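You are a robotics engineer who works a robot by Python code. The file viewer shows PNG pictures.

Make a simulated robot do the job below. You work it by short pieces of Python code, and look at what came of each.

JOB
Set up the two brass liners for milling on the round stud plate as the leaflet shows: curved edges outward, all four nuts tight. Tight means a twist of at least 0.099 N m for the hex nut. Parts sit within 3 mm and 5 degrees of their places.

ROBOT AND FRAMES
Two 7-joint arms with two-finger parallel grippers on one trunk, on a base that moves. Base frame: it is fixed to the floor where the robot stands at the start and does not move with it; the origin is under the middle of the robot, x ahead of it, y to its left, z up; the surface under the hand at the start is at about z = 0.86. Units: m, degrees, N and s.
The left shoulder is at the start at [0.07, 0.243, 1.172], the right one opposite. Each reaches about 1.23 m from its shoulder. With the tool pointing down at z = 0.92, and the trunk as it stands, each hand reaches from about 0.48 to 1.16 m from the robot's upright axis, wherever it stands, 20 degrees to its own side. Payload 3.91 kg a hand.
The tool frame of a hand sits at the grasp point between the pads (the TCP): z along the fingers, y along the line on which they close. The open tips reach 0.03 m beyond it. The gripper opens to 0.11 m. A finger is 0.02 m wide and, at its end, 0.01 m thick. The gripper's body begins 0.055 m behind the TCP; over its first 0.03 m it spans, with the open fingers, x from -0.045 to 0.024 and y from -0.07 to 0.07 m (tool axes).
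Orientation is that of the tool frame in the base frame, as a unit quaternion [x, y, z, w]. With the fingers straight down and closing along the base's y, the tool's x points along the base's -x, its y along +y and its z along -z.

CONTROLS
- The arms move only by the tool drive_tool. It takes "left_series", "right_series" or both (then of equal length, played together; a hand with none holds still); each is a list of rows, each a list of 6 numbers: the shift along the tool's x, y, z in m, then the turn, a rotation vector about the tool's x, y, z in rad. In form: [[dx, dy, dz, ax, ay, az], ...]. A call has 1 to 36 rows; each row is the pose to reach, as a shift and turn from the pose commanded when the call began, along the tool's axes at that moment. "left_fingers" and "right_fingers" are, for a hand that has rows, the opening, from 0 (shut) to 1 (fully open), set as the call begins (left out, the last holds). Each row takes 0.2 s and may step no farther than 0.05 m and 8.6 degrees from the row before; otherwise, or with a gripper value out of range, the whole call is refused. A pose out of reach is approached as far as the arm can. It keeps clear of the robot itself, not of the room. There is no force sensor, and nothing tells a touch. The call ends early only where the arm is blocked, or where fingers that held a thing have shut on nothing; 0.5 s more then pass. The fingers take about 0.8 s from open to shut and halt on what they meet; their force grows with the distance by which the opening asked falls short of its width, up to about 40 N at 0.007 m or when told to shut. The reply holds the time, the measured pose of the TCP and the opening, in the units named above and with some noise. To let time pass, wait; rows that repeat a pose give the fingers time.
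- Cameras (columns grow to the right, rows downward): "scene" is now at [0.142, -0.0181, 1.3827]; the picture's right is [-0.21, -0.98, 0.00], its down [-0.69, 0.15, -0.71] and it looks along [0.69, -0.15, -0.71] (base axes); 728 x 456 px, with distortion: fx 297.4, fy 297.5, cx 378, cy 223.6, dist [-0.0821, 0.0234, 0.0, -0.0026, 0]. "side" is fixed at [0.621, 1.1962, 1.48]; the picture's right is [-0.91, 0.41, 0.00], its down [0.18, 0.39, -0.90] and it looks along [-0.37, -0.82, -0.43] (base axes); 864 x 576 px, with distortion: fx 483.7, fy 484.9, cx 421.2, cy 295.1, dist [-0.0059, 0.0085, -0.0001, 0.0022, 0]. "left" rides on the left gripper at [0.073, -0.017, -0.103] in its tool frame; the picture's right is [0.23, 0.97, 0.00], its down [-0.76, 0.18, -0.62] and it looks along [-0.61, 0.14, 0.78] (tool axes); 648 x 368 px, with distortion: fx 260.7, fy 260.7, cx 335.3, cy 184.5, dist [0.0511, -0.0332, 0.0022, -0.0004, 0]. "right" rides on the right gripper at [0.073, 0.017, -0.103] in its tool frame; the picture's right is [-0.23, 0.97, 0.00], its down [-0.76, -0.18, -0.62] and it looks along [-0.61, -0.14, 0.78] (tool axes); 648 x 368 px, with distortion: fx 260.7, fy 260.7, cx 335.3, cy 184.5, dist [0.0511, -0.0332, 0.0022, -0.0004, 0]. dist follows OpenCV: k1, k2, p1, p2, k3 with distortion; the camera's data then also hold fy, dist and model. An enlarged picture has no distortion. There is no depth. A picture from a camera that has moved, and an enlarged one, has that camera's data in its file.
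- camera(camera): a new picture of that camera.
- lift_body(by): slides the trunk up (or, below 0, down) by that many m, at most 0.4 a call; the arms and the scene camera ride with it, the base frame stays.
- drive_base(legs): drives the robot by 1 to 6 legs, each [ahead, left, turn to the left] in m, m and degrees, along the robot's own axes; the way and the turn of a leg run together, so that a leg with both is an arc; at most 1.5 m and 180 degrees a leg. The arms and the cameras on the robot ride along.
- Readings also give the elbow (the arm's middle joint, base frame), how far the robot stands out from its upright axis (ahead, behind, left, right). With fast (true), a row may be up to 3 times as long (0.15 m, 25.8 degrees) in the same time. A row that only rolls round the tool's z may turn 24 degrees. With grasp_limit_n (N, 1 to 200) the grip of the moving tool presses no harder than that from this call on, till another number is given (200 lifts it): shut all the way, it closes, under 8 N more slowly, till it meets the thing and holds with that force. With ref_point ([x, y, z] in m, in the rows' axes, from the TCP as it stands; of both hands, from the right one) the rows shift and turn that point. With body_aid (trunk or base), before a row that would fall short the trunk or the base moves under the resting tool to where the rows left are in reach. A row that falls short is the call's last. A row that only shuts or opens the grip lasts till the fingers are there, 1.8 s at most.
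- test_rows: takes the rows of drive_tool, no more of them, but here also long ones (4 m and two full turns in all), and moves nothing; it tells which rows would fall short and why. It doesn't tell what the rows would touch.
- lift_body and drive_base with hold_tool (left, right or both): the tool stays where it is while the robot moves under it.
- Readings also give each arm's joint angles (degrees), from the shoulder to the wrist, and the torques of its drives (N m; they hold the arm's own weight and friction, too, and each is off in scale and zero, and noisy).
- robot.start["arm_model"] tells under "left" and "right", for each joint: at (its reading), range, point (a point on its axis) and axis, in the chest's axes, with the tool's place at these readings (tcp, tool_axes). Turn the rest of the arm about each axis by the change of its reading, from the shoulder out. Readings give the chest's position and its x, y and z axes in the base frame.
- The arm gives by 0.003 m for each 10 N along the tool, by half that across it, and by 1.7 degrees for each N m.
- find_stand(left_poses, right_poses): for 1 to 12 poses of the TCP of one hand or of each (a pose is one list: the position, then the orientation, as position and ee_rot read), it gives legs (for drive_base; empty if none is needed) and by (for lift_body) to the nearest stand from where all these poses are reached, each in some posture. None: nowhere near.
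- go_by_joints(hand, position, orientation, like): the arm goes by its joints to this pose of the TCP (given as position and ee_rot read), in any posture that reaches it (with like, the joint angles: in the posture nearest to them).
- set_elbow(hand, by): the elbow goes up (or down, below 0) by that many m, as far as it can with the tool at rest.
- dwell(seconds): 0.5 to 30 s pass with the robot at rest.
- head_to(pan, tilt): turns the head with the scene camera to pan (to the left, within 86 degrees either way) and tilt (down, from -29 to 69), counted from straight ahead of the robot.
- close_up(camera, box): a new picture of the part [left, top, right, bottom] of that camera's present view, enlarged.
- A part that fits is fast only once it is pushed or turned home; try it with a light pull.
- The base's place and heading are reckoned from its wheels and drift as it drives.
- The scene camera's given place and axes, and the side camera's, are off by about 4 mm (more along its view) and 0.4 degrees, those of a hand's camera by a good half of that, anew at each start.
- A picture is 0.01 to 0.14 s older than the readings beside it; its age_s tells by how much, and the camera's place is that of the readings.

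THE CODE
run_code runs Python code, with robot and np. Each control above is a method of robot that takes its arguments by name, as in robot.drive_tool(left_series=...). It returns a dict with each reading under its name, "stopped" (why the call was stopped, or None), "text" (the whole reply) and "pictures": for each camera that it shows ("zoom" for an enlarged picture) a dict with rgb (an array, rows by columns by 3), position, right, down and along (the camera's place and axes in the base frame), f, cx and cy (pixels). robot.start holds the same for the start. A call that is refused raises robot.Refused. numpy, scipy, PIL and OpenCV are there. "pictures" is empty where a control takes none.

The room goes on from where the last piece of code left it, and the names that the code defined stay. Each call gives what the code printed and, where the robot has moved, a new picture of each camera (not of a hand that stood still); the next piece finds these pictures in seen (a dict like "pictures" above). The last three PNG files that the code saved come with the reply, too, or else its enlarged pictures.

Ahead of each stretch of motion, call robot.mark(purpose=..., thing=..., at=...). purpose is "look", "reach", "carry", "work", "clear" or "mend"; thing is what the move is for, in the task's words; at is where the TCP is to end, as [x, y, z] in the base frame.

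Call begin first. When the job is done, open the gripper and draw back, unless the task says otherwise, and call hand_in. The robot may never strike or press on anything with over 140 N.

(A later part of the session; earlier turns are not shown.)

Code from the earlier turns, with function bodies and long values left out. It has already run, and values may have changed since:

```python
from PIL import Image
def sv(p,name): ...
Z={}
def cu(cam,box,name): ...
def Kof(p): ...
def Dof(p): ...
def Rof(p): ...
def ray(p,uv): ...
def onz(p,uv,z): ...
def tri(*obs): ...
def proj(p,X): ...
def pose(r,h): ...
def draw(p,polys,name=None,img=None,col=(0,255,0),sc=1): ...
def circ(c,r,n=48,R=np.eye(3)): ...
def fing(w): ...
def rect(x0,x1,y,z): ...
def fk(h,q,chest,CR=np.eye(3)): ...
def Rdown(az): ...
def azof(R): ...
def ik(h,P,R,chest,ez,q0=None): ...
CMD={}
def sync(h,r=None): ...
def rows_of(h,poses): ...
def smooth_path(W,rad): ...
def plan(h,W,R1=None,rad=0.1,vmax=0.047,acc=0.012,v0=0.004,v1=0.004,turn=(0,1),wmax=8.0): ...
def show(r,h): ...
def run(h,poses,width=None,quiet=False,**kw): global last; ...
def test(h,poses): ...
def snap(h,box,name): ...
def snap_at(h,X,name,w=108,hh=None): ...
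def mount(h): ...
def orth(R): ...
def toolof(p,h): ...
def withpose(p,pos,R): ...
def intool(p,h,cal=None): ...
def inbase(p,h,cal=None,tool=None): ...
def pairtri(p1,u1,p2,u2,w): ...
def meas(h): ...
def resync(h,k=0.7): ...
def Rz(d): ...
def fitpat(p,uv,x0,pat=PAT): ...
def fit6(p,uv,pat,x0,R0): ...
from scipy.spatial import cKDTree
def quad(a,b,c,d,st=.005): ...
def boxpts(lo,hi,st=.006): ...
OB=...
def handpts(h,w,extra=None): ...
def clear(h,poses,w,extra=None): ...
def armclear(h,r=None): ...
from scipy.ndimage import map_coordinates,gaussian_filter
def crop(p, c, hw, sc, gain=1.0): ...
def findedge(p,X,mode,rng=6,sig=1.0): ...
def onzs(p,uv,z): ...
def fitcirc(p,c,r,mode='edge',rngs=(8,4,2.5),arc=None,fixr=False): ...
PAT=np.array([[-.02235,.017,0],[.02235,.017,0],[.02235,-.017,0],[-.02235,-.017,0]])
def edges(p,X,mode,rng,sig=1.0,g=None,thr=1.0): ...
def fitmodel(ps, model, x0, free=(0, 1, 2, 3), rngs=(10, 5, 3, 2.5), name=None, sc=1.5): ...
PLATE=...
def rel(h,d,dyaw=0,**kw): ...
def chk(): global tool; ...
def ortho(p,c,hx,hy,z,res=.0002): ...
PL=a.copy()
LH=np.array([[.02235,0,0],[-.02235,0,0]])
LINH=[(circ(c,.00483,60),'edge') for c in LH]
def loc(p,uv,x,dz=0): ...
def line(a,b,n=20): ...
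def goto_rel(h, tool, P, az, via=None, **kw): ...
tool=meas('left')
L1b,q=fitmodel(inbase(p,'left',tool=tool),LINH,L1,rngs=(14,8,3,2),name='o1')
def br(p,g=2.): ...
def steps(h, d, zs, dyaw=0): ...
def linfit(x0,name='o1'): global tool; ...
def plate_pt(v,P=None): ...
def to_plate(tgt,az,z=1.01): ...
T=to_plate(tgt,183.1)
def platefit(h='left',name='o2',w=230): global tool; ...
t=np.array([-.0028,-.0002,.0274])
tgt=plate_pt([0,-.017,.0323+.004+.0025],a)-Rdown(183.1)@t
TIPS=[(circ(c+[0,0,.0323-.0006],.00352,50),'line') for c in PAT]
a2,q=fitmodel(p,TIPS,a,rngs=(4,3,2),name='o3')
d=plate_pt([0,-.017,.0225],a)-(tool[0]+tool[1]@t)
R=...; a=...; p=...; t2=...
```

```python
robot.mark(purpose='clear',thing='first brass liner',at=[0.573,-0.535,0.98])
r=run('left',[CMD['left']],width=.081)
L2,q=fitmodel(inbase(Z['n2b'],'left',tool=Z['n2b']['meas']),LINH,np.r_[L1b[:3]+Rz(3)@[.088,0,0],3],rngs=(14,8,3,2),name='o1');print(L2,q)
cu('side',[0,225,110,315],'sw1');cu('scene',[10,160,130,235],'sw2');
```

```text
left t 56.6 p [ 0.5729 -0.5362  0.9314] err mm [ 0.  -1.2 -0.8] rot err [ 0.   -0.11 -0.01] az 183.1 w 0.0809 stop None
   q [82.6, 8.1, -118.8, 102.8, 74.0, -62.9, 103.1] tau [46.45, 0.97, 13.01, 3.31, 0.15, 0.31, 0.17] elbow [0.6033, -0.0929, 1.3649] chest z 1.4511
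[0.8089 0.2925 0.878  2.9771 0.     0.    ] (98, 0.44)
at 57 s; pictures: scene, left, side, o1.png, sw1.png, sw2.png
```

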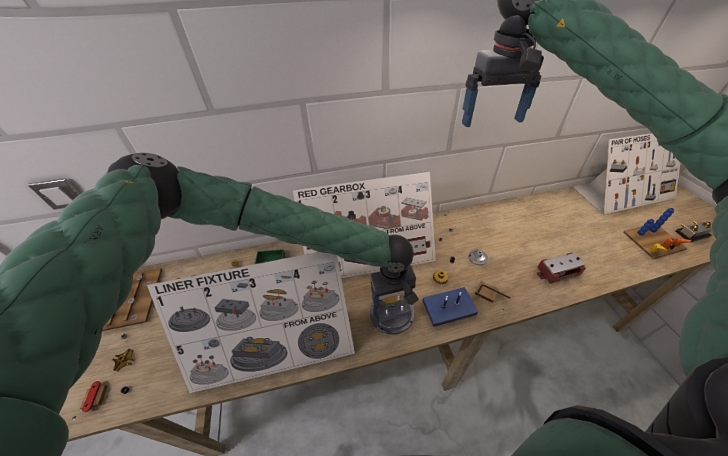

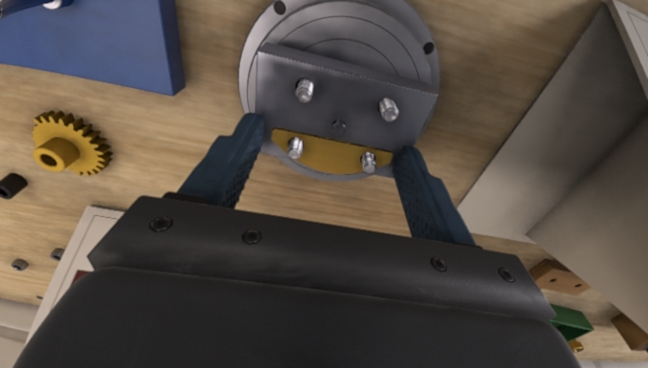

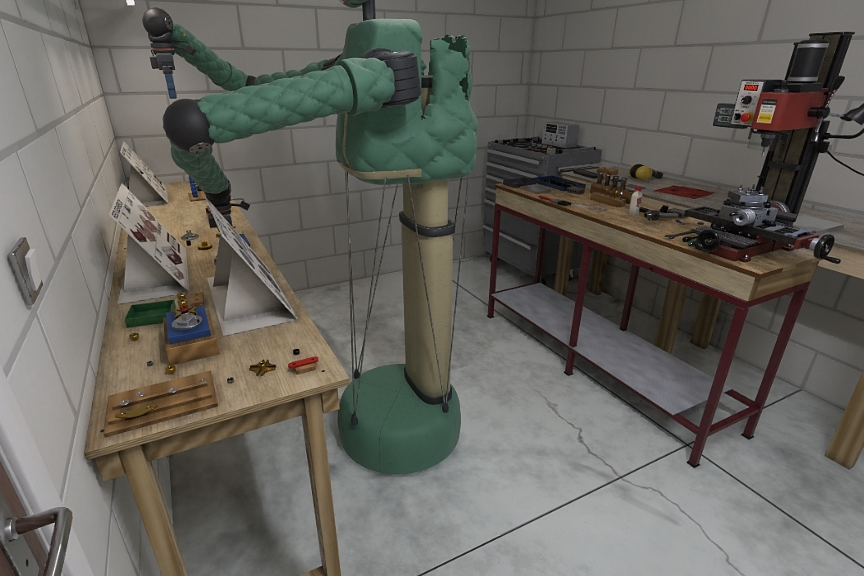

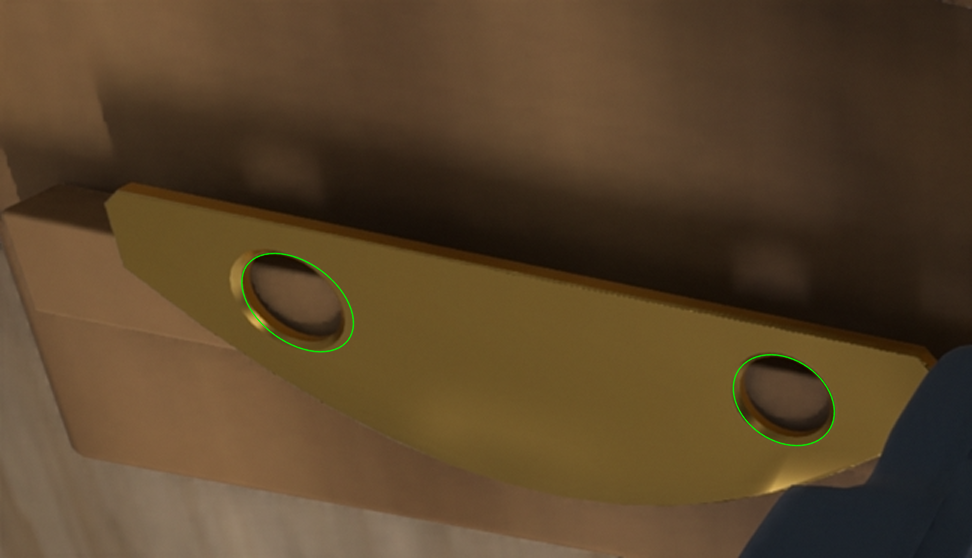

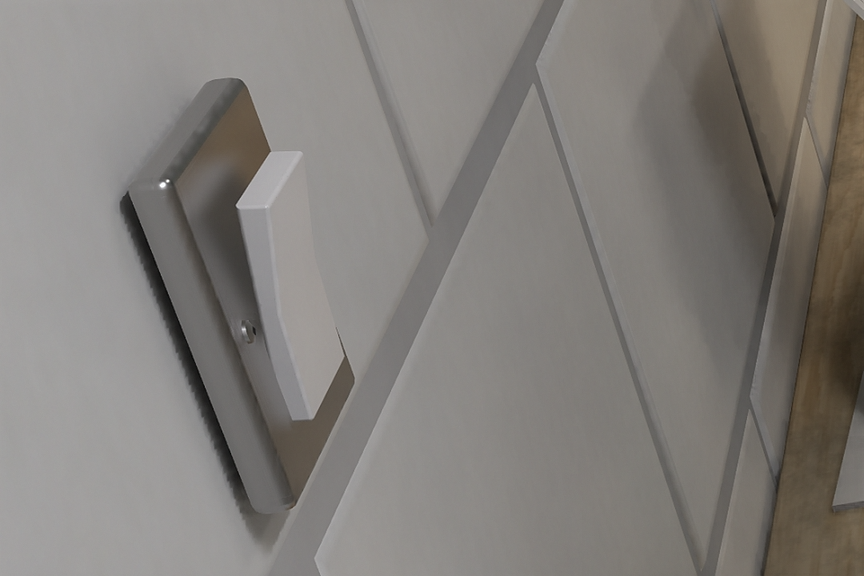

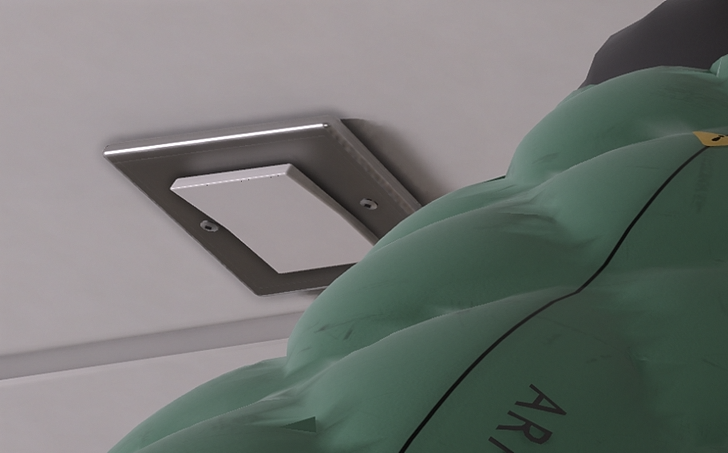

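```python
for u,v,w in [((271,208),(171,190),(367,98)),((313,419),(280,273),(408,172)),((303,153),(285,173),(428,95)),((294,507),(258,295),(397,195))]:
    print(tri((Z['sw1'],u),(Z['sw2'],v),(Z['s9'],w)))
OB['switch']=boxpts([.886,.255,1.15],[.91,.35,1.245]);OB['wall']=quad([.893,.6,.86],[.975,-1.2,.86],[.975,-1.2,1.6],[.893,.6,1.6],.01)
KD={k:cKDTree(v) for k,v in OB.items()}
L2=np.r_[L1b[:3]+Rz(3)@[.088,0,0],3,0,0];G=L2[:3]+Rz(3)@[0,-.003,0]
def from_plate(G,az,z,back=0.0):
    p0=CMD['left'][0]
    W=[p0+[0,0,.06],[p0[0]-.005,-.55,1.225],[min(G[0],.73),G[1],1.225]]
    rad=[.03,.14,.2]
    if G[0]>.76: W+=[[G[0]-back,G[1],z+.04]];rad+=[.06]
    return plan('left',W+[[G[0],G[1],z]],Rdown(az),rad=rad,turn=(0.15,0.85),acc=.012,v1=.003)
T=from_plate(G,93,.935,.004);print(len(T),test('left',T),clear('left',T,.081))
```

```text
(array([0.8765, 0.3278, 1.2183]), [2.35, 5.47, 4.21])
(array([0.8831, 0.3286, 1.1636]), [3.09, 4.86, 2.88])
(array([0.8791, 0.2852, 1.2182]), [2.26, 4.95, 3.79])
(array([0.8867, 0.3482, 1.1483]), [4.0, 4.97, 4.44])
33 every row is in reach {'leaf': (69, [0.573, -0.535, 0.966]), 'wall': (37, [0.808, 0.288, 0.935]), 'blue': (85, [0.573, -0.535, 0.936]), 'switch': (35, [0.808, 0.288, 0.935])}
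at 57 s; pictures: scene, side
```

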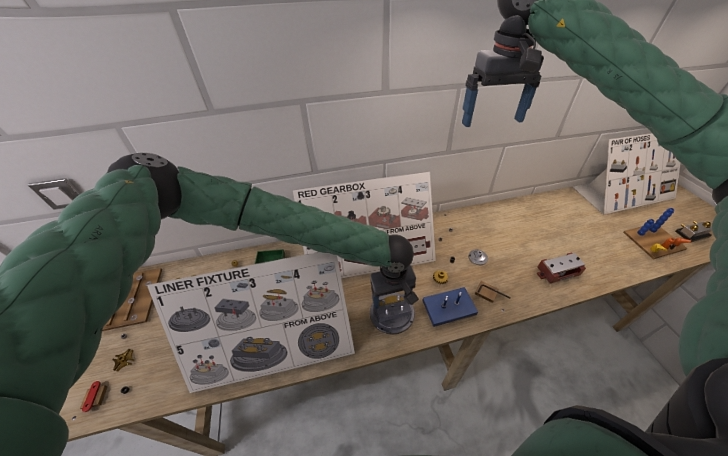

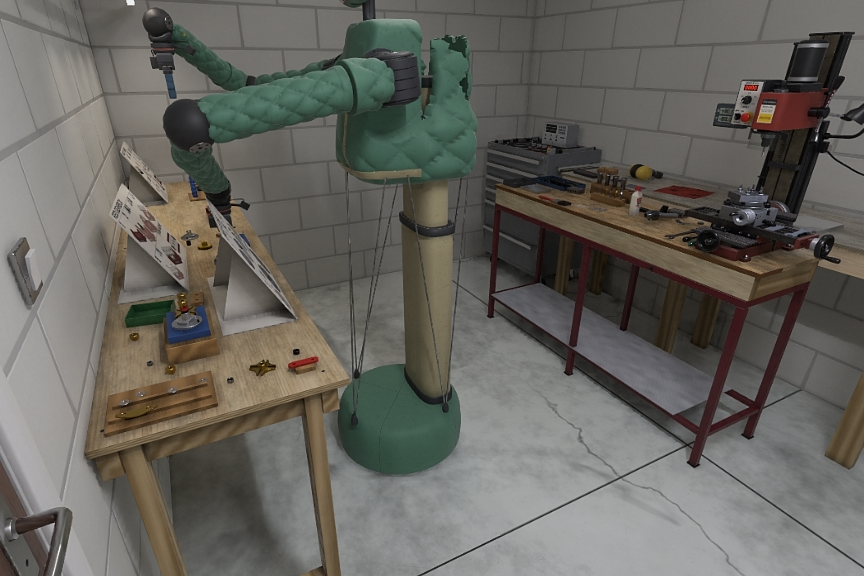

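```python
OB['switch']=np.vstack([boxpts([.886,.255,1.147],[.91,.35,1.245]),boxpts([.876,.28,1.16],[.89,.33,1.22])]);KD['switch']=cKDTree(OB['switch'])
robot.mark(purpose='reach',thing='second brass liner',at=(G+[0,0,.0275]).tolist())
T=from_plate(G,93,.925,.008);print(len(T),clear('left',T,.081))
r=run('left',T);print(armclear('left'))
x,t=linfit(L2)
```

```text
34 {'leaf': (69, [0.573, -0.535, 0.965]), 'wall': (37, [0.808, 0.288, 0.925]), 'blue': (85, [0.573, -0.535, 0.936]), 'switch': (25, [0.808, 0.288, 0.925])}
left t 64.4 p [0.8091 0.2858 0.9238] err mm [ 1.  -2.1 -1.2] rot err [-0.    0.16 -0.08] az 92.9 w 0.081 stop None
   q [80.2, 57.8, -114.9, 66.9, 98.8, -57.1, -80.0] tau [45.29, 9.41, 12.26, -2.4, 0.05, 0.02, 0.17] elbow [0.3734, 0.3012, 1.3847] chest z 1.4531
{'leaf': 306, 'red': 591, 'geneva': 273, 'wall': 106, 'blue': 1012, 'switch': 85}
liner [0.8089 0.2869 0.8745 4.4122 0.     0.    ] (90, 0.63) in tool [0.0011 0.0001 0.0485]
at 64 s; pictures: scene, right, left, side, n1.png, o1.png
```

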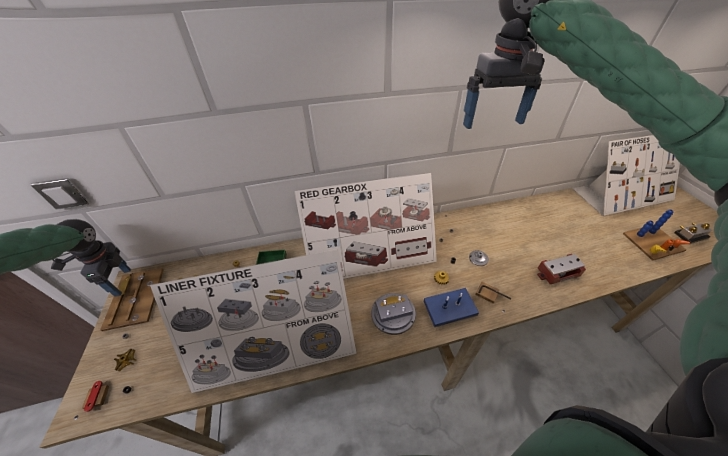

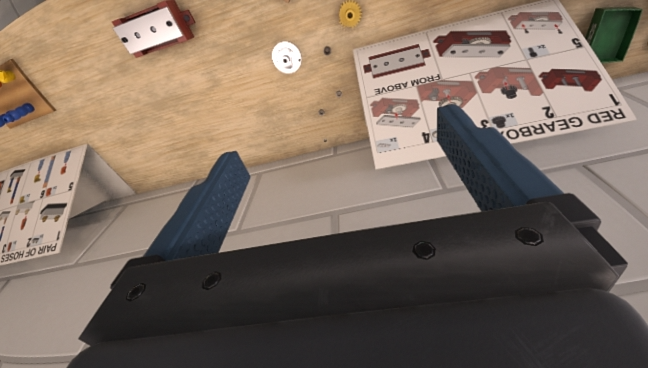

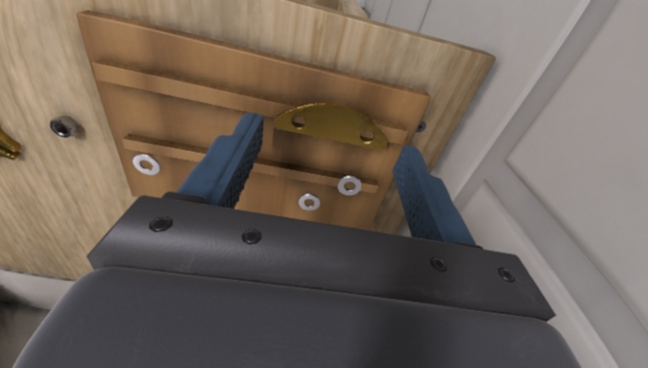

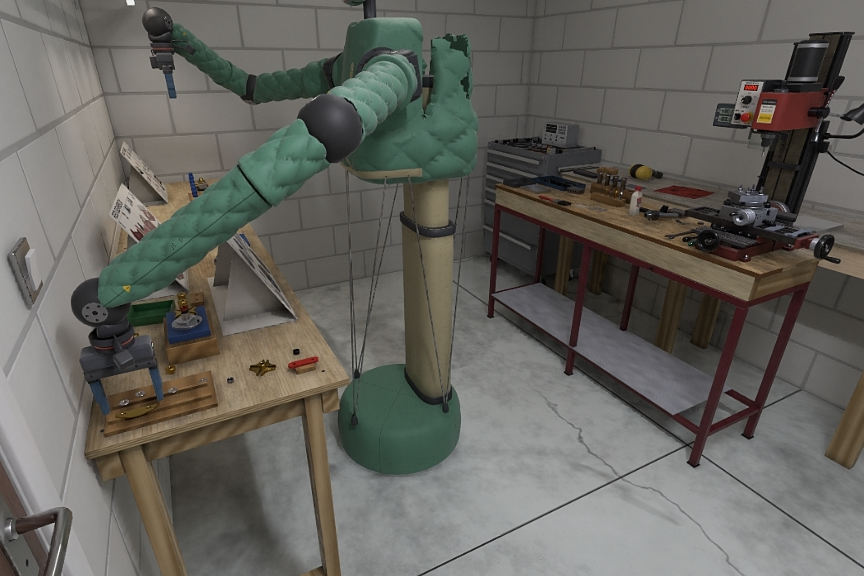

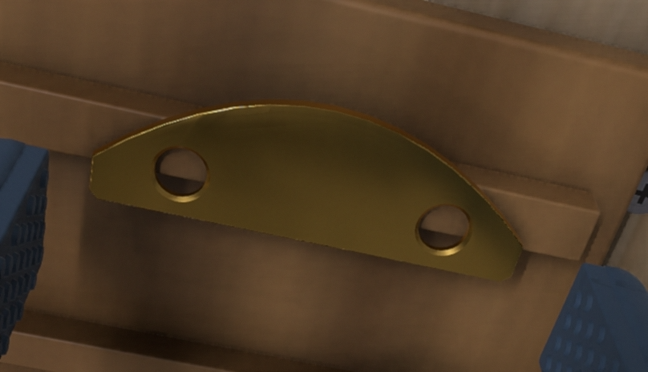

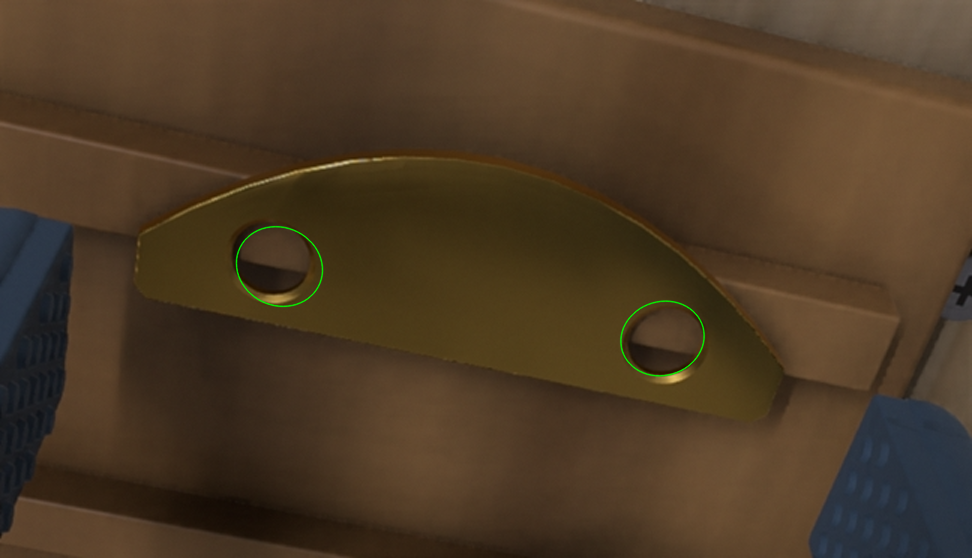

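```python
p=inbase(Z['n1'],'left',tool=tool)
x,res=fitpat(p,[(181,174),(444,228.5)],L2[:4],LH);print(x)
LIN2=LINH+[(line([-.033,-.0074,0],[.033,-.0074,0],40),'edge')]+[(line([s*.0365,-.0052,0],[s*.0365,-.0006,0],14),'edge') for s in(-1,1)]
x,q=fitmodel(p,LIN2,x,rngs=(2.5,2,2),name='o1',sc=2);print(x,q,tool[1].T@(x[:3]-tool[0]))
for n,X in dict(w3c=[.808,.213,.872],w1c=[.687,.218,.872],w4c=[.832,.245,.88],nAc=[.634,.23,.867]).items():
    snap_at('left',X,n,108);Z[n]['meas']=tool
Image.fromarray(np.vstack([np.hstack([Z[a]['rgb'][:360],Z[b]['rgb'][:360]]) for a,b in[('w4c','nAc'),('w1c','w3c')]])).save('m2.png')
x,q=fitmodel(p,LIN2,x,rngs=(2,),name='o1',sc=2)
```

```text
[   0.9973   -0.4342   -0.6201 -173.7673]
Traceback (most recent call last):
  File "code44", line 5, in <module>
    x,q=fitmodel(p,LIN2,x,rngs=(2.5,2,2),name='o1',sc=2);print(x,q,tool[1].T@(x[:3]-tool[0]))
        ~~~~~~~~^^^^^^^^^^^^^^^^^^^^^^^^^^^^^^^^^^^^^^^^
  File "code29", line 30, in fitmodel
    s=least_squares(f,x[free],loss='cauchy',f_scale=max(.4,rng/8),x_scale=np.array([.001]*3+[1]*3)[free]);x[free]=s.x
  File "code29", line 29, in f
    z=x.copy();z[free]=y;return np.concatenate([((proj(p,tf(z,A))-B)*N).sum(1) for p,A,B,N in D])
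                                                  ~~~~^^^^^^^^^^^
  File "code6", line 21, in proj
    uv,_=cv2.projectPoints(c,np.zeros(3),np.zeros(3),Kof(p),Dof(p)); return uv[:,0]
                                                                            ~~^^^^^
TypeError: 'NoneType' object is not subscriptable
at 64 s; pictures: none, as the robot has not moved
```

```python
x,res=fitpat(p,[(444,228.5),(181,174)],L2[:4],LH);print(x)
for n,X in dict(w3c=[.808,.213,.872],w1c=[.687,.218,.872],w4c=[.832,.245,.88],nAc=[.634,.23,.867]).items():
    snap_at('left',X,n,108);Z[n]['meas']=tool
Image.fromarray(np.vstack([np.hstack([Z[a]['rgb'][:360],Z[b]['rgb'][:360]]) for a,b in[('w4c','nAc'),('w1c','w3c')]])).save('m2.png')
x,q=fitmodel(p,LIN2,x,rngs=(2.5,2,2),name='o1',sc=2);print(x,q,tool[1].T@(x[:3]-tool[0]))
```

```text
[0.8081 0.2894 0.8797 3.2467]
[0.8079 0.2895 0.8804 2.9918 0.     0.    ] (175, 0.38) [ 0.0038 -0.0008  0.0426]
at 64 s; pictures: nAc.png, m2.png, o1.png
```

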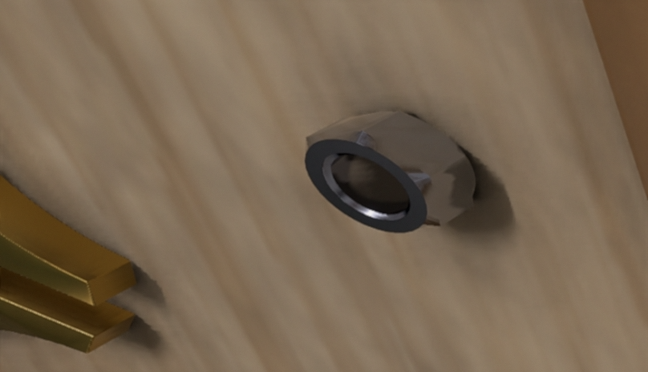

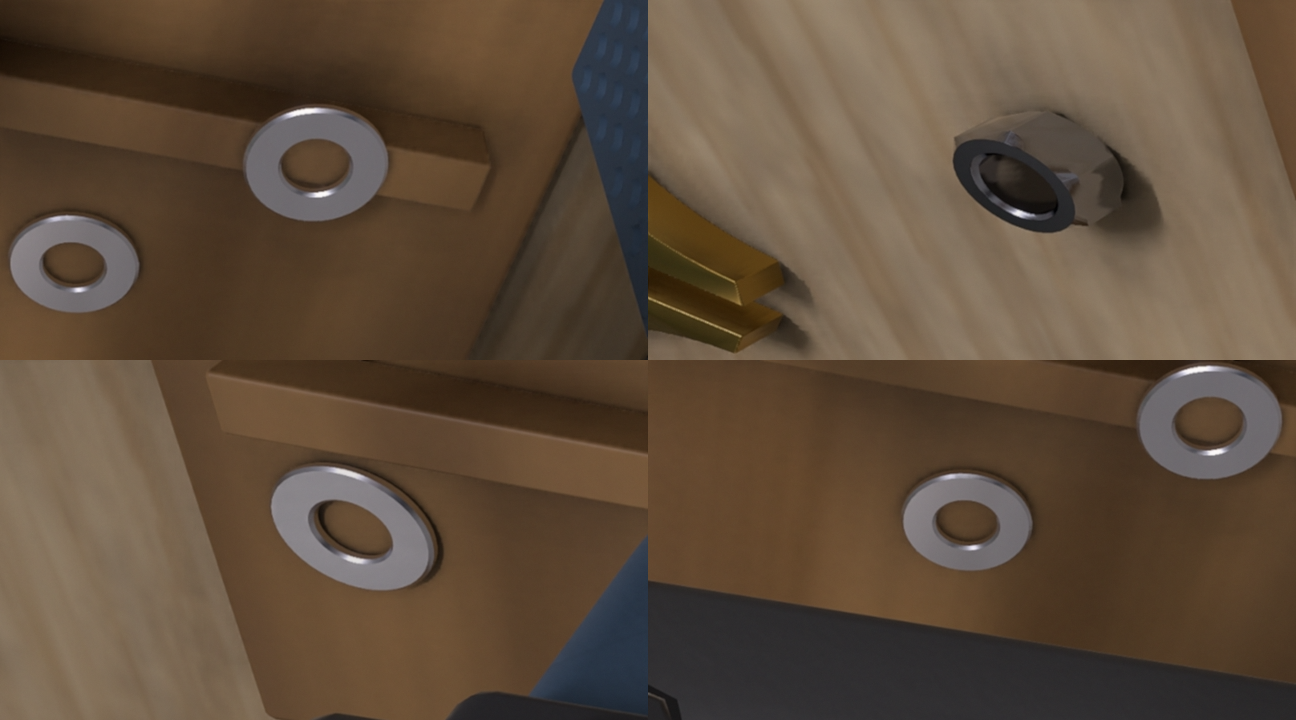

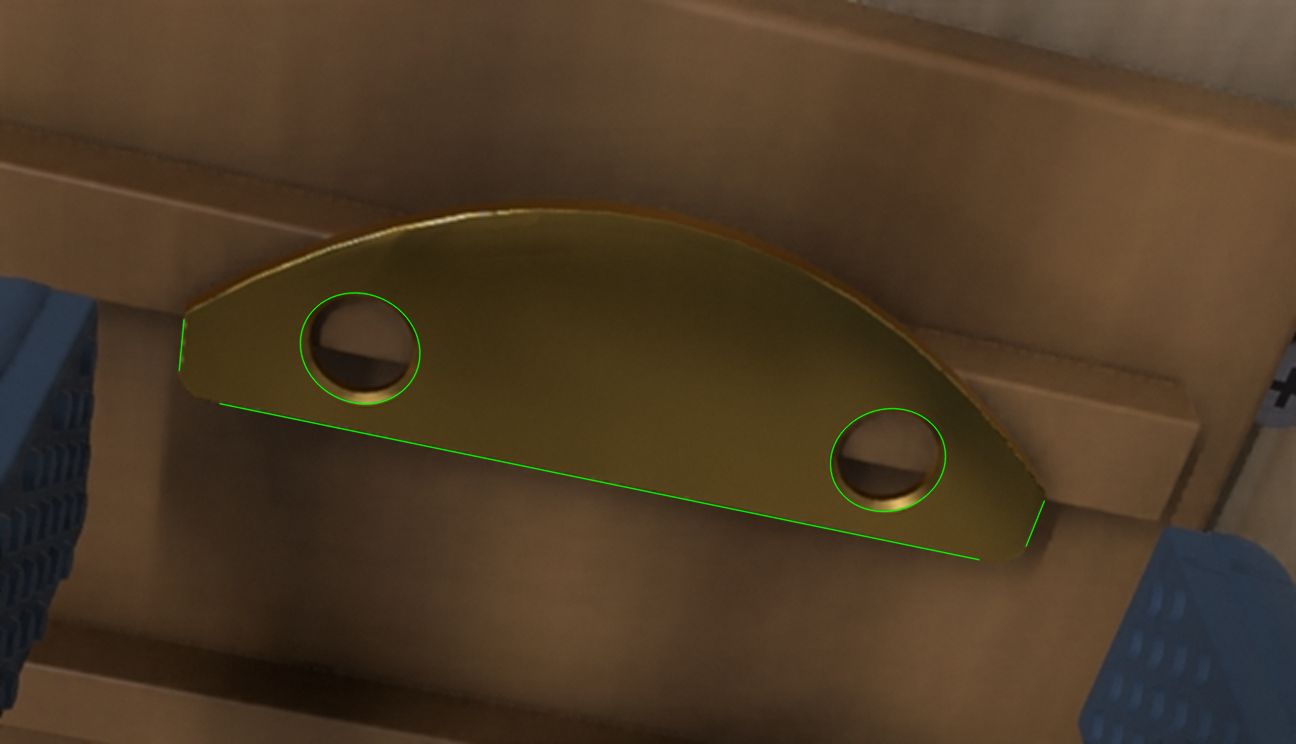

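```python
L2=x.copy()
def coarse(p,model,x0,span=.003,st=.0004):
    # slide the model sideways to where its edges are strongest
    g=gaussian_filter(p['rgb'].astype(float),(1.5,1.5,0));gy,gx=np.gradient(g,axis=(0,1));best=(-1,None)
    Xs=[X@Rz(x0[3]).T+x0[:3] for X,_ in model];N=[]
    for X in Xs:
        t_=np.gradient(proj(p,X),axis=0);n=np.stack([t_[:,1],-t_[:,0]],1);N.append(n/np.linalg.norm(n,axis=1)[:,None])
    X=np.vstack(Xs);N=np.vstack(N);H,W=g.shape[:2]
    for dx in np.arange(-span,span+1e-9,st):
        for dy in np.arange(-span,span+1e-9,st):
            uv=np.round(proj(p,X+[dx,dy,0])).astype(int);u=np.clip(uv[:,0],0,W-1);v=np.clip(uv[:,1],0,H-1)
            s=np.sqrt(np.linalg.norm(gx[v,u]*N[:,:1]+gy[v,u]*N[:,1:],axis=1)).sum()
            if s>best[0]:best=(s,(dx,dy))
    x=np.array(x0,float);x[:2]+=best[1];return x
def linfit(x0,name='o1'):
    global tool
    tool=meas('left');p=inbase(snap_at('left',x0[:3],'n1',170),'left',tool=tool)
    x,q=fitmodel(p,LIN2,coarse(p,LIN2,x0),rngs=(3,2.5,2),name=name);t=tool[1].T@(x[:3]-tool[0]);print('liner',x,q,'in tool',t);return x,t
G=L2[:3]+Rz(L2[3])@[0,-.003,0]+[0,0,.0274]
r=run('left',steps('left',G-tool[0],(.3,.6,.87,1),L2[3]+90-azof(tool[1])))
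x,t=linfit(L2)
if t[2]<.0283 and abs(t[1])<.0015:
    r=run('left',[CMD['left']],width=.05)
    x,t=linfit(x)
```

```text
left t 65.6 p [0.8082 0.2866 0.9086] err mm [ 1.  -2.1 -1.2] rot err [-0.    0.16 -0.17] az 92.9 w 0.081 stop None
   q [80.1, 57.0, -116.5, 66.0, 100.1, -55.6, -80.5] tau [44.68, 9.15, 11.95, -2.4, 0.0, 0.07, 0.21] elbow [0.3807, 0.2968, 1.3806] chest z 1.4515
liner [0.8083 0.2901 0.8808 3.0723 0.     0.    ] (180, 0.38) in tool [0.0029 0.0006 0.028 ]
left t 66.3 p [0.8081 0.2866 0.9081] err mm [ 0.9 -2.1 -1.7] rot err [-0.09  0.24 -0.17] az 92.9 w 0.072 stop None
   q [79.9, 57.0, -116.4, 65.8, 100.2, -55.6, -80.6] tau [44.73, 9.64, 11.77, -2.48, 0.05, 0.15, 0.23] elbow [0.379, 0.2945, 1.3786] chest z 1.4515
liner [0.8077 0.2897 0.8806 3.2106 0.     0.    ] (184, 0.45) in tool [ 0.0027 -0.0002  0.0276]
at 66 s; pictures: scene, left, side, n1.png, o1.png
```

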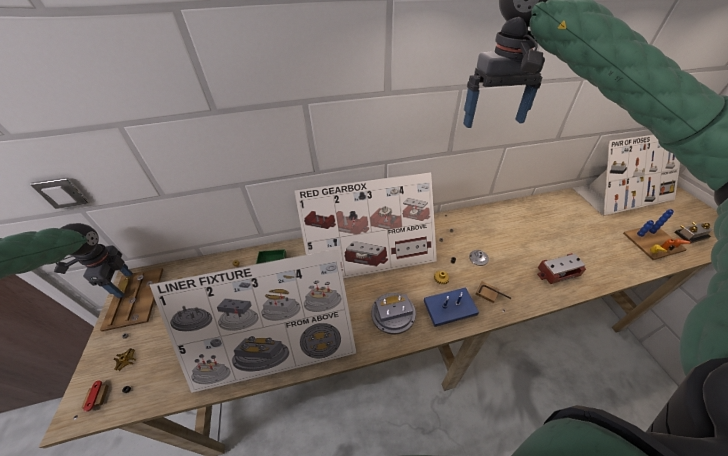

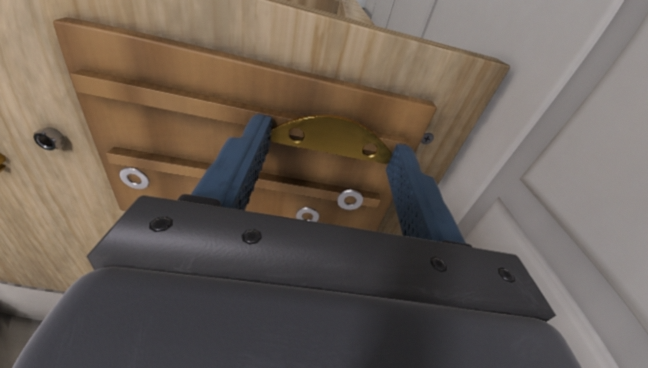

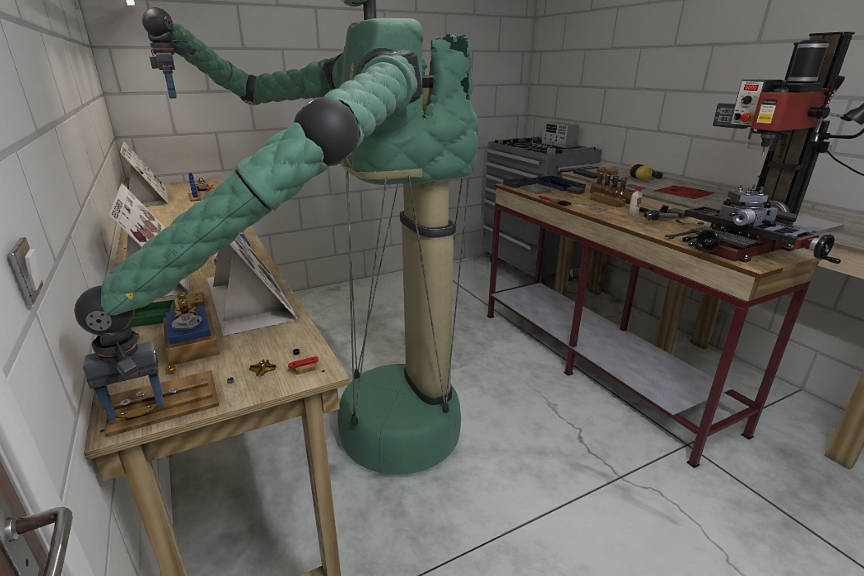

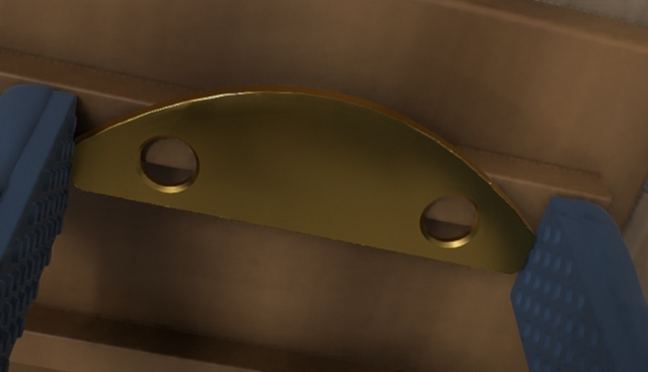

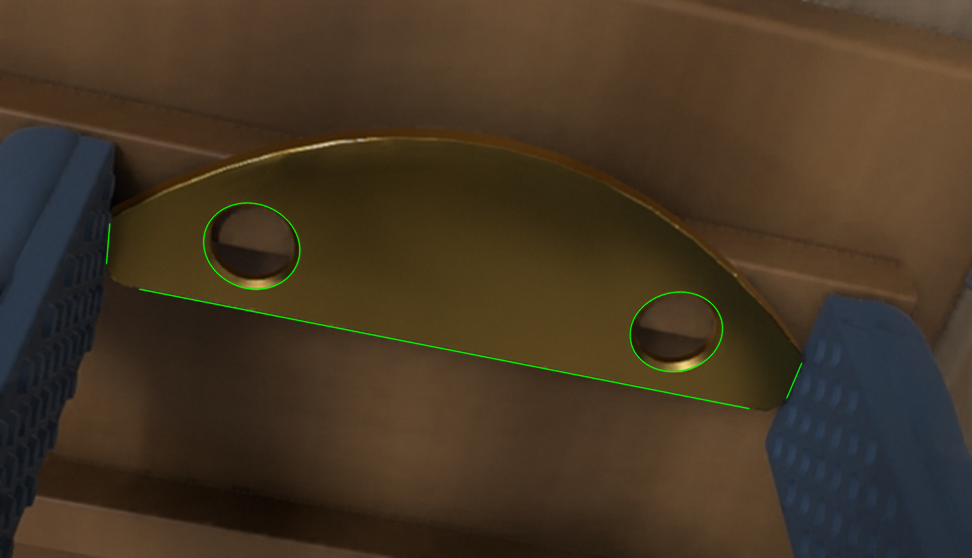

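```python
tL=t.copy()
tgt=plate_pt([0,.017,.0225])-Rdown(183.0)@tL;print(tgt)
robot.mark(purpose='carry',thing='second brass liner',at=tgt.tolist())
def to_plate(tgt,az,z=1.01,turn=(0.12,0.88)):
    p0=CMD['left'][0]
    return plan('left',[p0+[-.004*(p0[0]>.76),0,.04],[min(p0[0]-.02,.71),p0[1]-.01,1.225],[tgt[0]-.005,min(-.55,tgt[1]-.01),1.225],[tgt[0],tgt[1],z]],Rdown(az),rad=[.03,.2,.13],turn=turn,acc=.012)
T=to_plate(tgt,183.0);print(len(T),test('left',T),clear('left',T,.073))
r=run('left',T);print(armclear('left'))
a=platefit(w=190)
x,t=linfit(np.r_[tool[0]+tool[1]@tL,93.2])
```

```text
[ 0.5451 -0.5363  0.9322]
32 every row is in reach {'leaf': (71, [0.545, -0.536, 1.01]), 'wall': (38, [0.807, 0.289, 0.912]), 'switch': (28, [0.805, 0.289, 0.929])}
left t 73.9 p [ 0.5472 -0.5374  1.0086] err mm [ 2.1 -1.1 -1.4] rot err [-0.    0.11 -0.25] az 182.7 w 0.072 stop None
   q [87.6, 9.2, -115.8, 110.2, 77.4, -66.3, 106.5] tau [48.55, 1.89, 14.91, 2.92, 0.18, 0.12, 0.16] elbow [0.6058, -0.0822, 1.4139] chest z 1.4516
{'leaf': 143, 'red': 325, 'geneva': 418, 'wall': 285, 'blue': 302, 'switch': 469}
plate [ 0.5601 -0.5365  0.8811 93.1447  0.      0.    ] (198, 0.16)
liner [ 0.5447 -0.5377  0.981  92.8943  0.      0.    ] (187, 0.5) in tool [ 0.0025 -0.0002  0.0278]
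at 74 s; pictures: scene, left, side, o2.png, n1.png, o1.png
```

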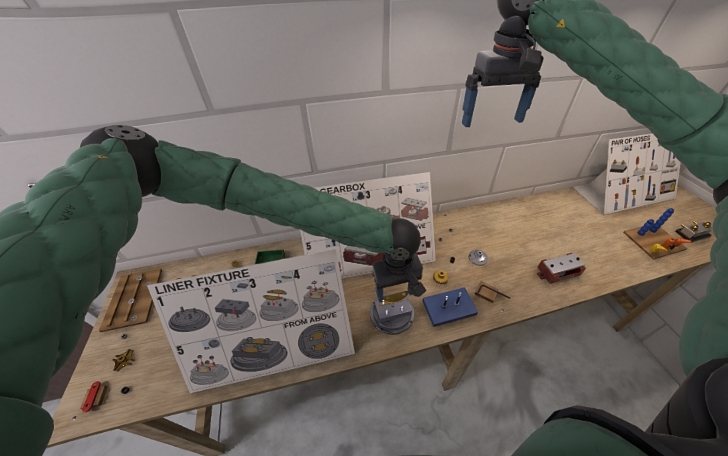

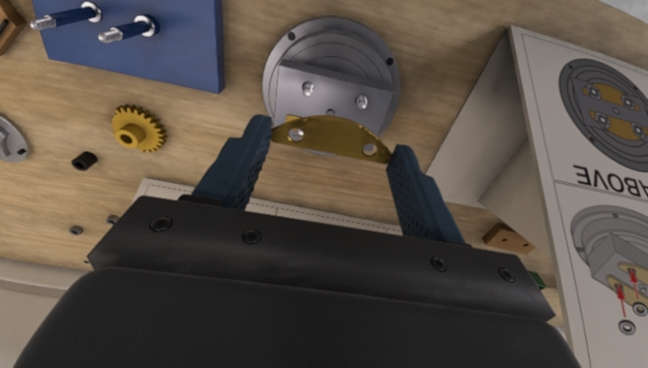

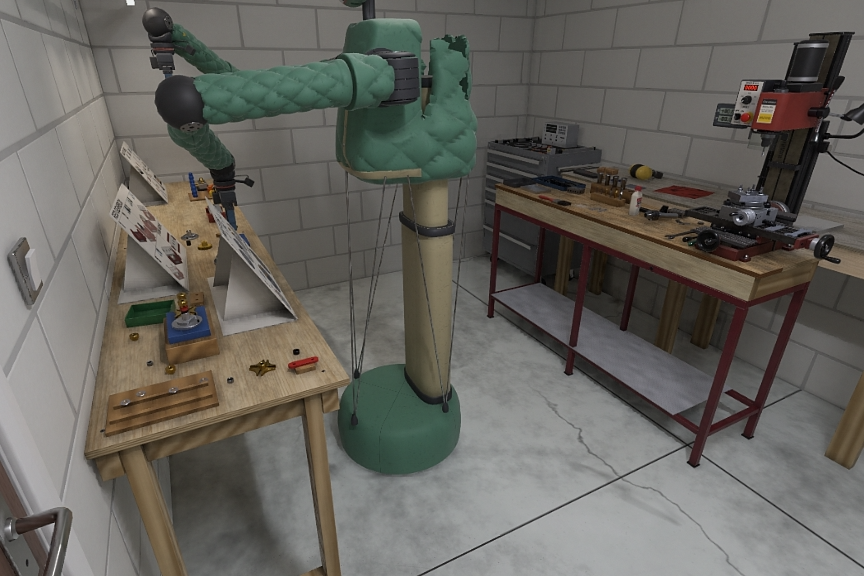

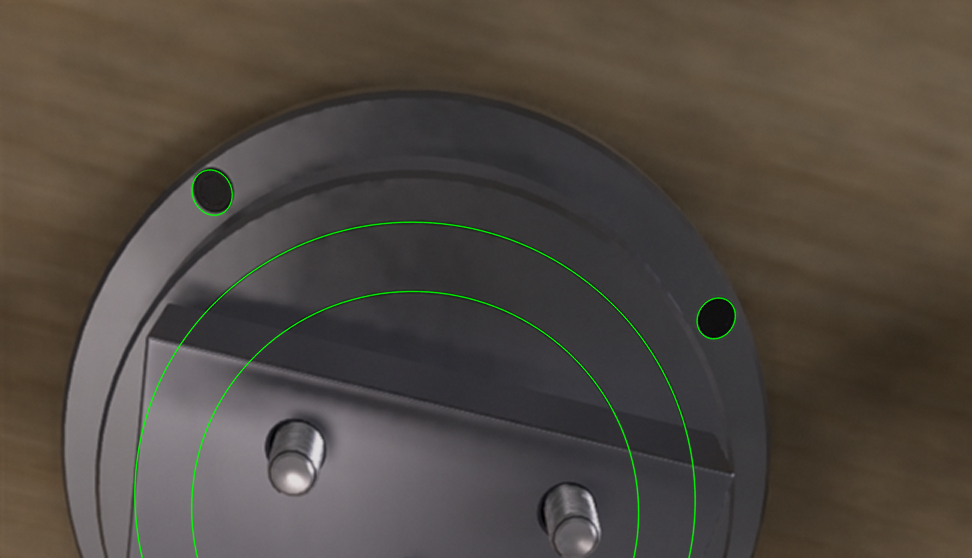

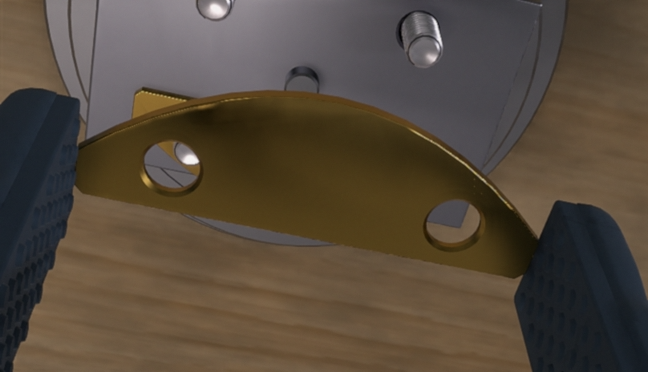

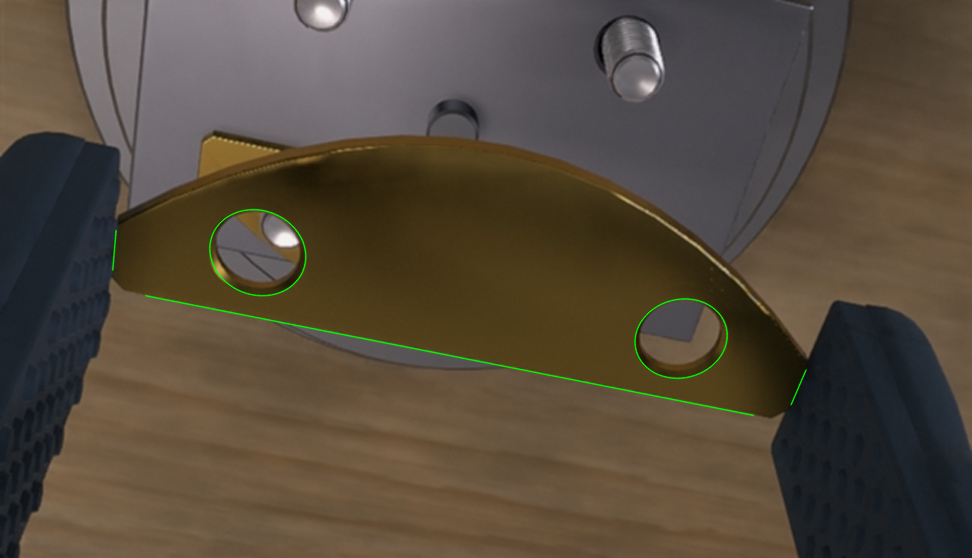

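```python
tL=np.array([.0027,-.0002,.0276])
resync('left',0.8)
tgt=plate_pt([0,.017,.0323+.004+.0025],a)-Rdown(182.9)@tL
r=run('left',plan('left',[tgt+[0,0,.025],tgt],Rdown(182.9),acc=.007,v1=.002));print(armclear('left'))
a=platefit()
x,t2=linfit(np.r_[tool[0]+tool[1]@tL,93.1])
d=plate_pt([0,.017,.0323],a)-(tool[0]+tool[1]@tL);print(d)
draw(inbase(Z['n1'],'left',tool=tool),[circ(plate_pt(c+[0,0,.0323],a),.003) for c in PAT],'o3',sc=2);
```

```text
left t 75.6 p [ 0.5444 -0.5367  0.9471] err mm [-1.4  0.4 -0.4] rot err [-0.    0.11 -0.15] az 182.7 w 0.072 stop None
   q [83.4, 8.0, -118.6, 106.7, 73.4, -64.0, 106.5] tau [49.72, 0.81, 14.37, 4.35, 0.0, -0.04, 0.23] elbow [0.6003, -0.0929, 1.3711] chest z 1.4511
{'leaf': 97, 'red': 296, 'geneva': 379, 'wall': 289, 'blue': 248, 'switch': 466}
plate [ 0.5601 -0.5355  0.8812 93.3299  0.      0.    ] (192, 0.18)
liner [ 0.5423 -0.537   0.9192 92.969   0.      0.    ] (184, 0.41) in tool [ 0.0025 -0.0002  0.0278]
[ 0.0011  0.0005 -0.0059]
at 76 s; pictures: scene, left, side, n1.png, o1.png, o3.png
```

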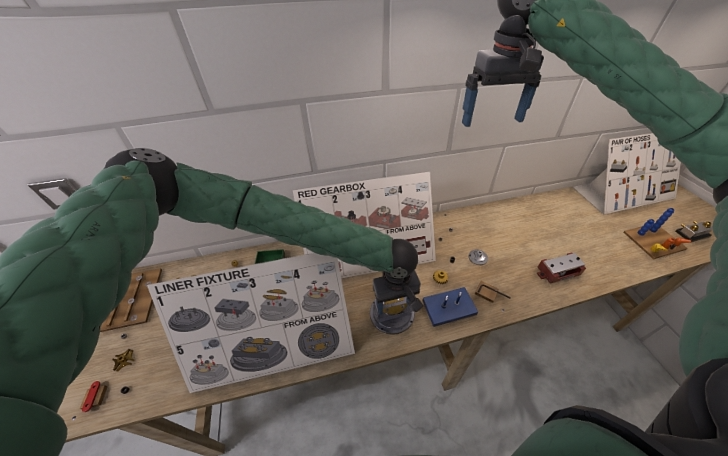

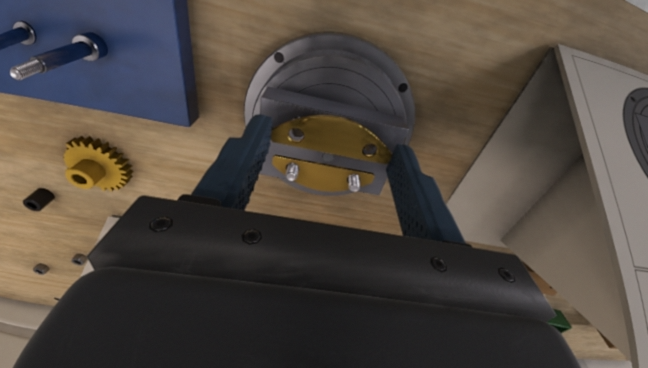

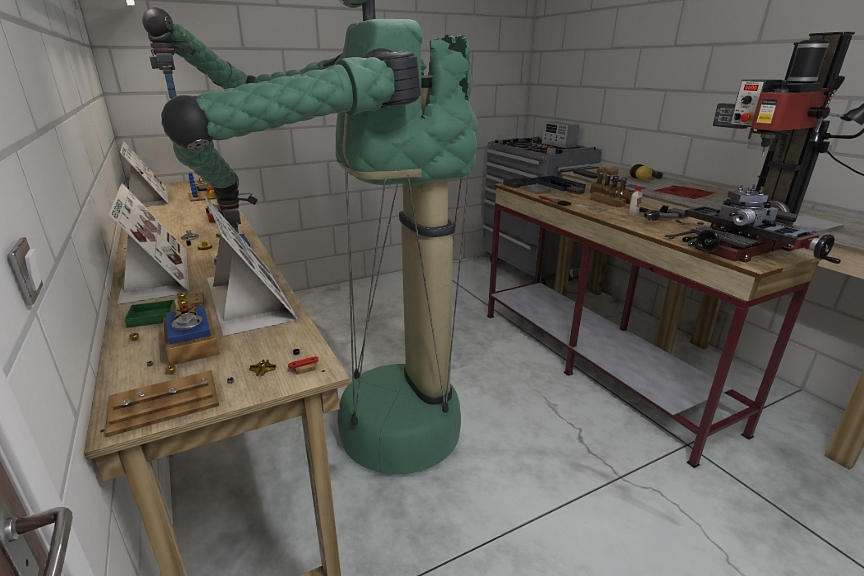

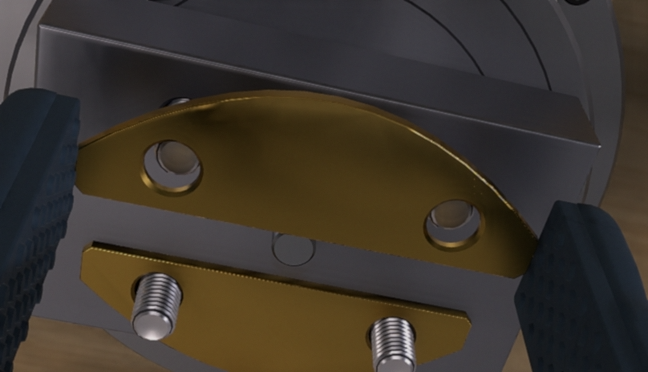

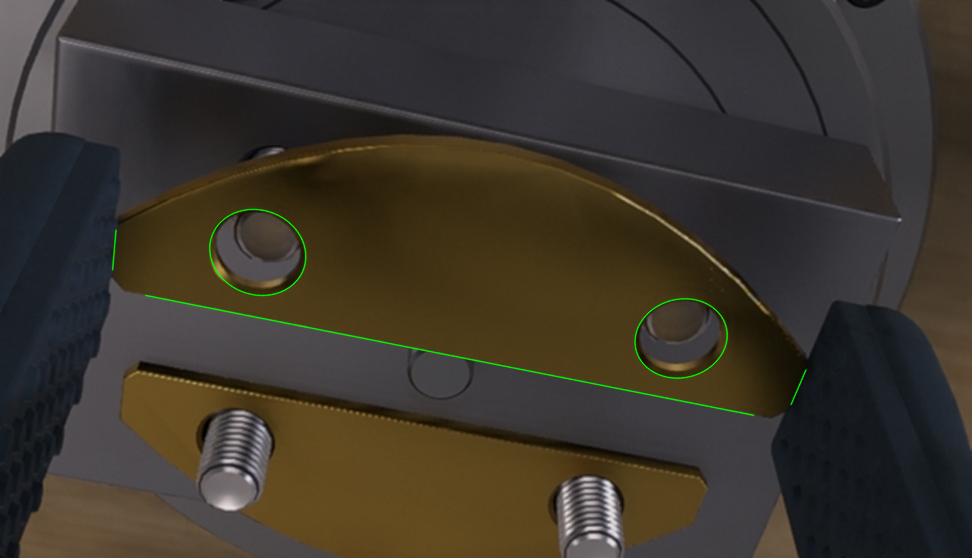

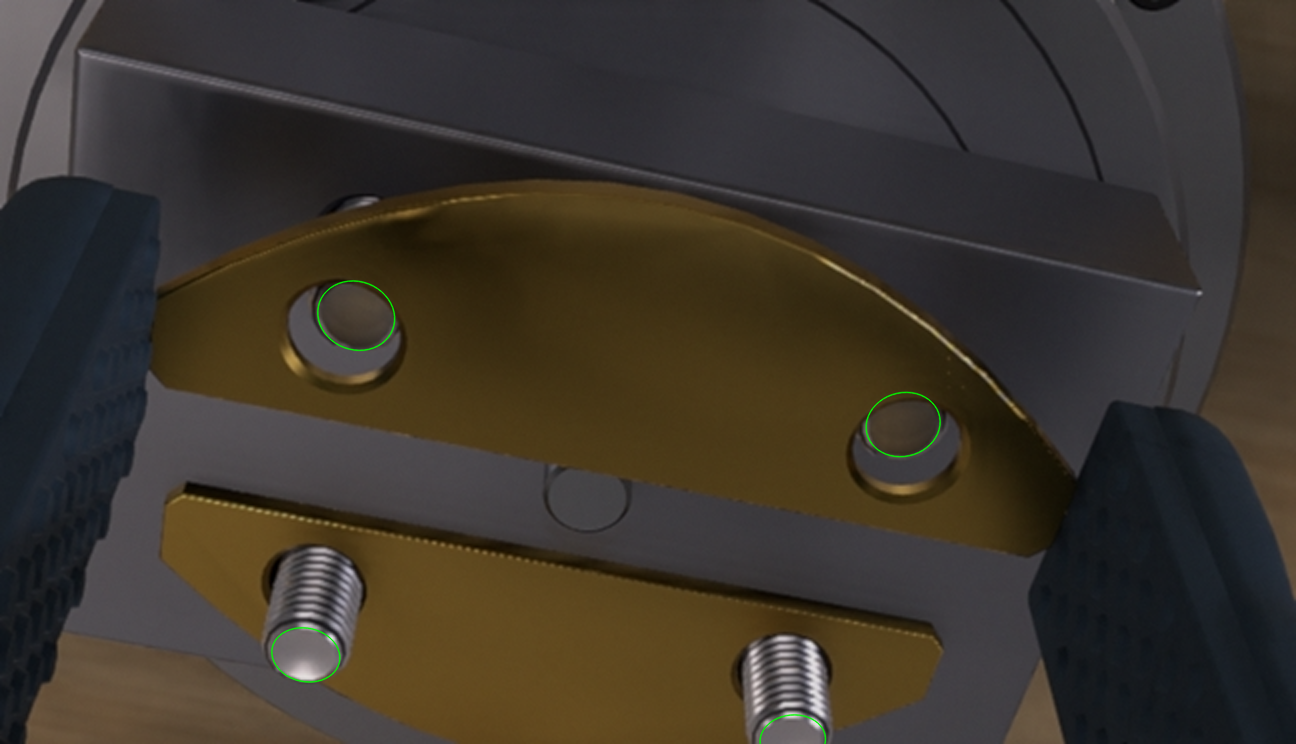

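```python
p,R=CMD['left'];R=Rz(.2)@R
r=run('left',[(p+np.r_[.00095,.0005,-z],R) for z in(.001,.0025,.0045,.007)])
a=platefit();x,t2=linfit(np.r_[tool[0]+tool[1]@tL,93.1])
d=plate_pt([0,.017,.0228],a)-(tool[0]+tool[1]@tL);print(d)
if d[2]>-.0103 and np.linalg.norm(d[:2])<.001 and abs(t2[0]-tL[0])<.0015:
    p,R=CMD['left']
    r=run('left',[(p+np.r_[d[:2]*.5,d[2]*f],R) for f in(.35,.7,.92,1.0)]);print(armclear('left'))
    a=platefit();x,t2=linfit(np.r_[tool[0]+tool[1]@tL,93.1])
    print(plate_pt([0,.017,.0225],a)-(tool[0]+tool[1]@tL))
```

```text
left t 76.8 p [ 0.5456 -0.537   0.9403] err mm [-1.2 -0.4 -0.2] rot err [-0.12  0.11  0.22] az 183.3 w 0.072 stop None
   q [83.2, 7.9, -119.3, 106.2, 73.2, -63.2, 106.8] tau [48.61, 2.59, 13.29, 4.25, 0.21, -0.27, 0.15] elbow [0.6028, -0.0947, 1.3702] chest z 1.4494
plate [ 0.5601 -0.5365  0.8816 93.4339  0.      0.    ] (198, 0.14)
liner [ 0.5432 -0.5369  0.9126 93.6163  0.      0.    ] (182, 0.3) in tool [ 0.0026 -0.0002  0.0276]
[ 0.0001 -0.0007 -0.0081]
left t 77.8 p [ 0.5462 -0.5365  0.9327] err mm [-0.6  0.5  0.4] rot err [-0.    0.11  0.22] az 183.3 w 0.072 stop None
   q [82.6, 7.7, -119.5, 105.4, 72.7, -63.1, 106.7] tau [48.94, 1.96, 14.34, 4.05, 0.01, 0.08, 0.22] elbow [0.6004, -0.0947, 1.3607] chest z 1.4494
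{'leaf': 83, 'red': 284, 'geneva': 369, 'wall': 289, 'blue': 235, 'switch': 464}
plate [ 0.5606 -0.5354  0.8824 93.3913  0.      0.    ] (195, 0.15)
liner [ 0.5439 -0.5367  0.9051 93.6298  0.      0.    ] (175, 0.5) in tool [ 0.0026 -0.0003  0.0276]
[-0.0002  0.0002 -0.0002]
at 78 s; pictures: scene, left, side, o2.png, n1.png, o1.png
```

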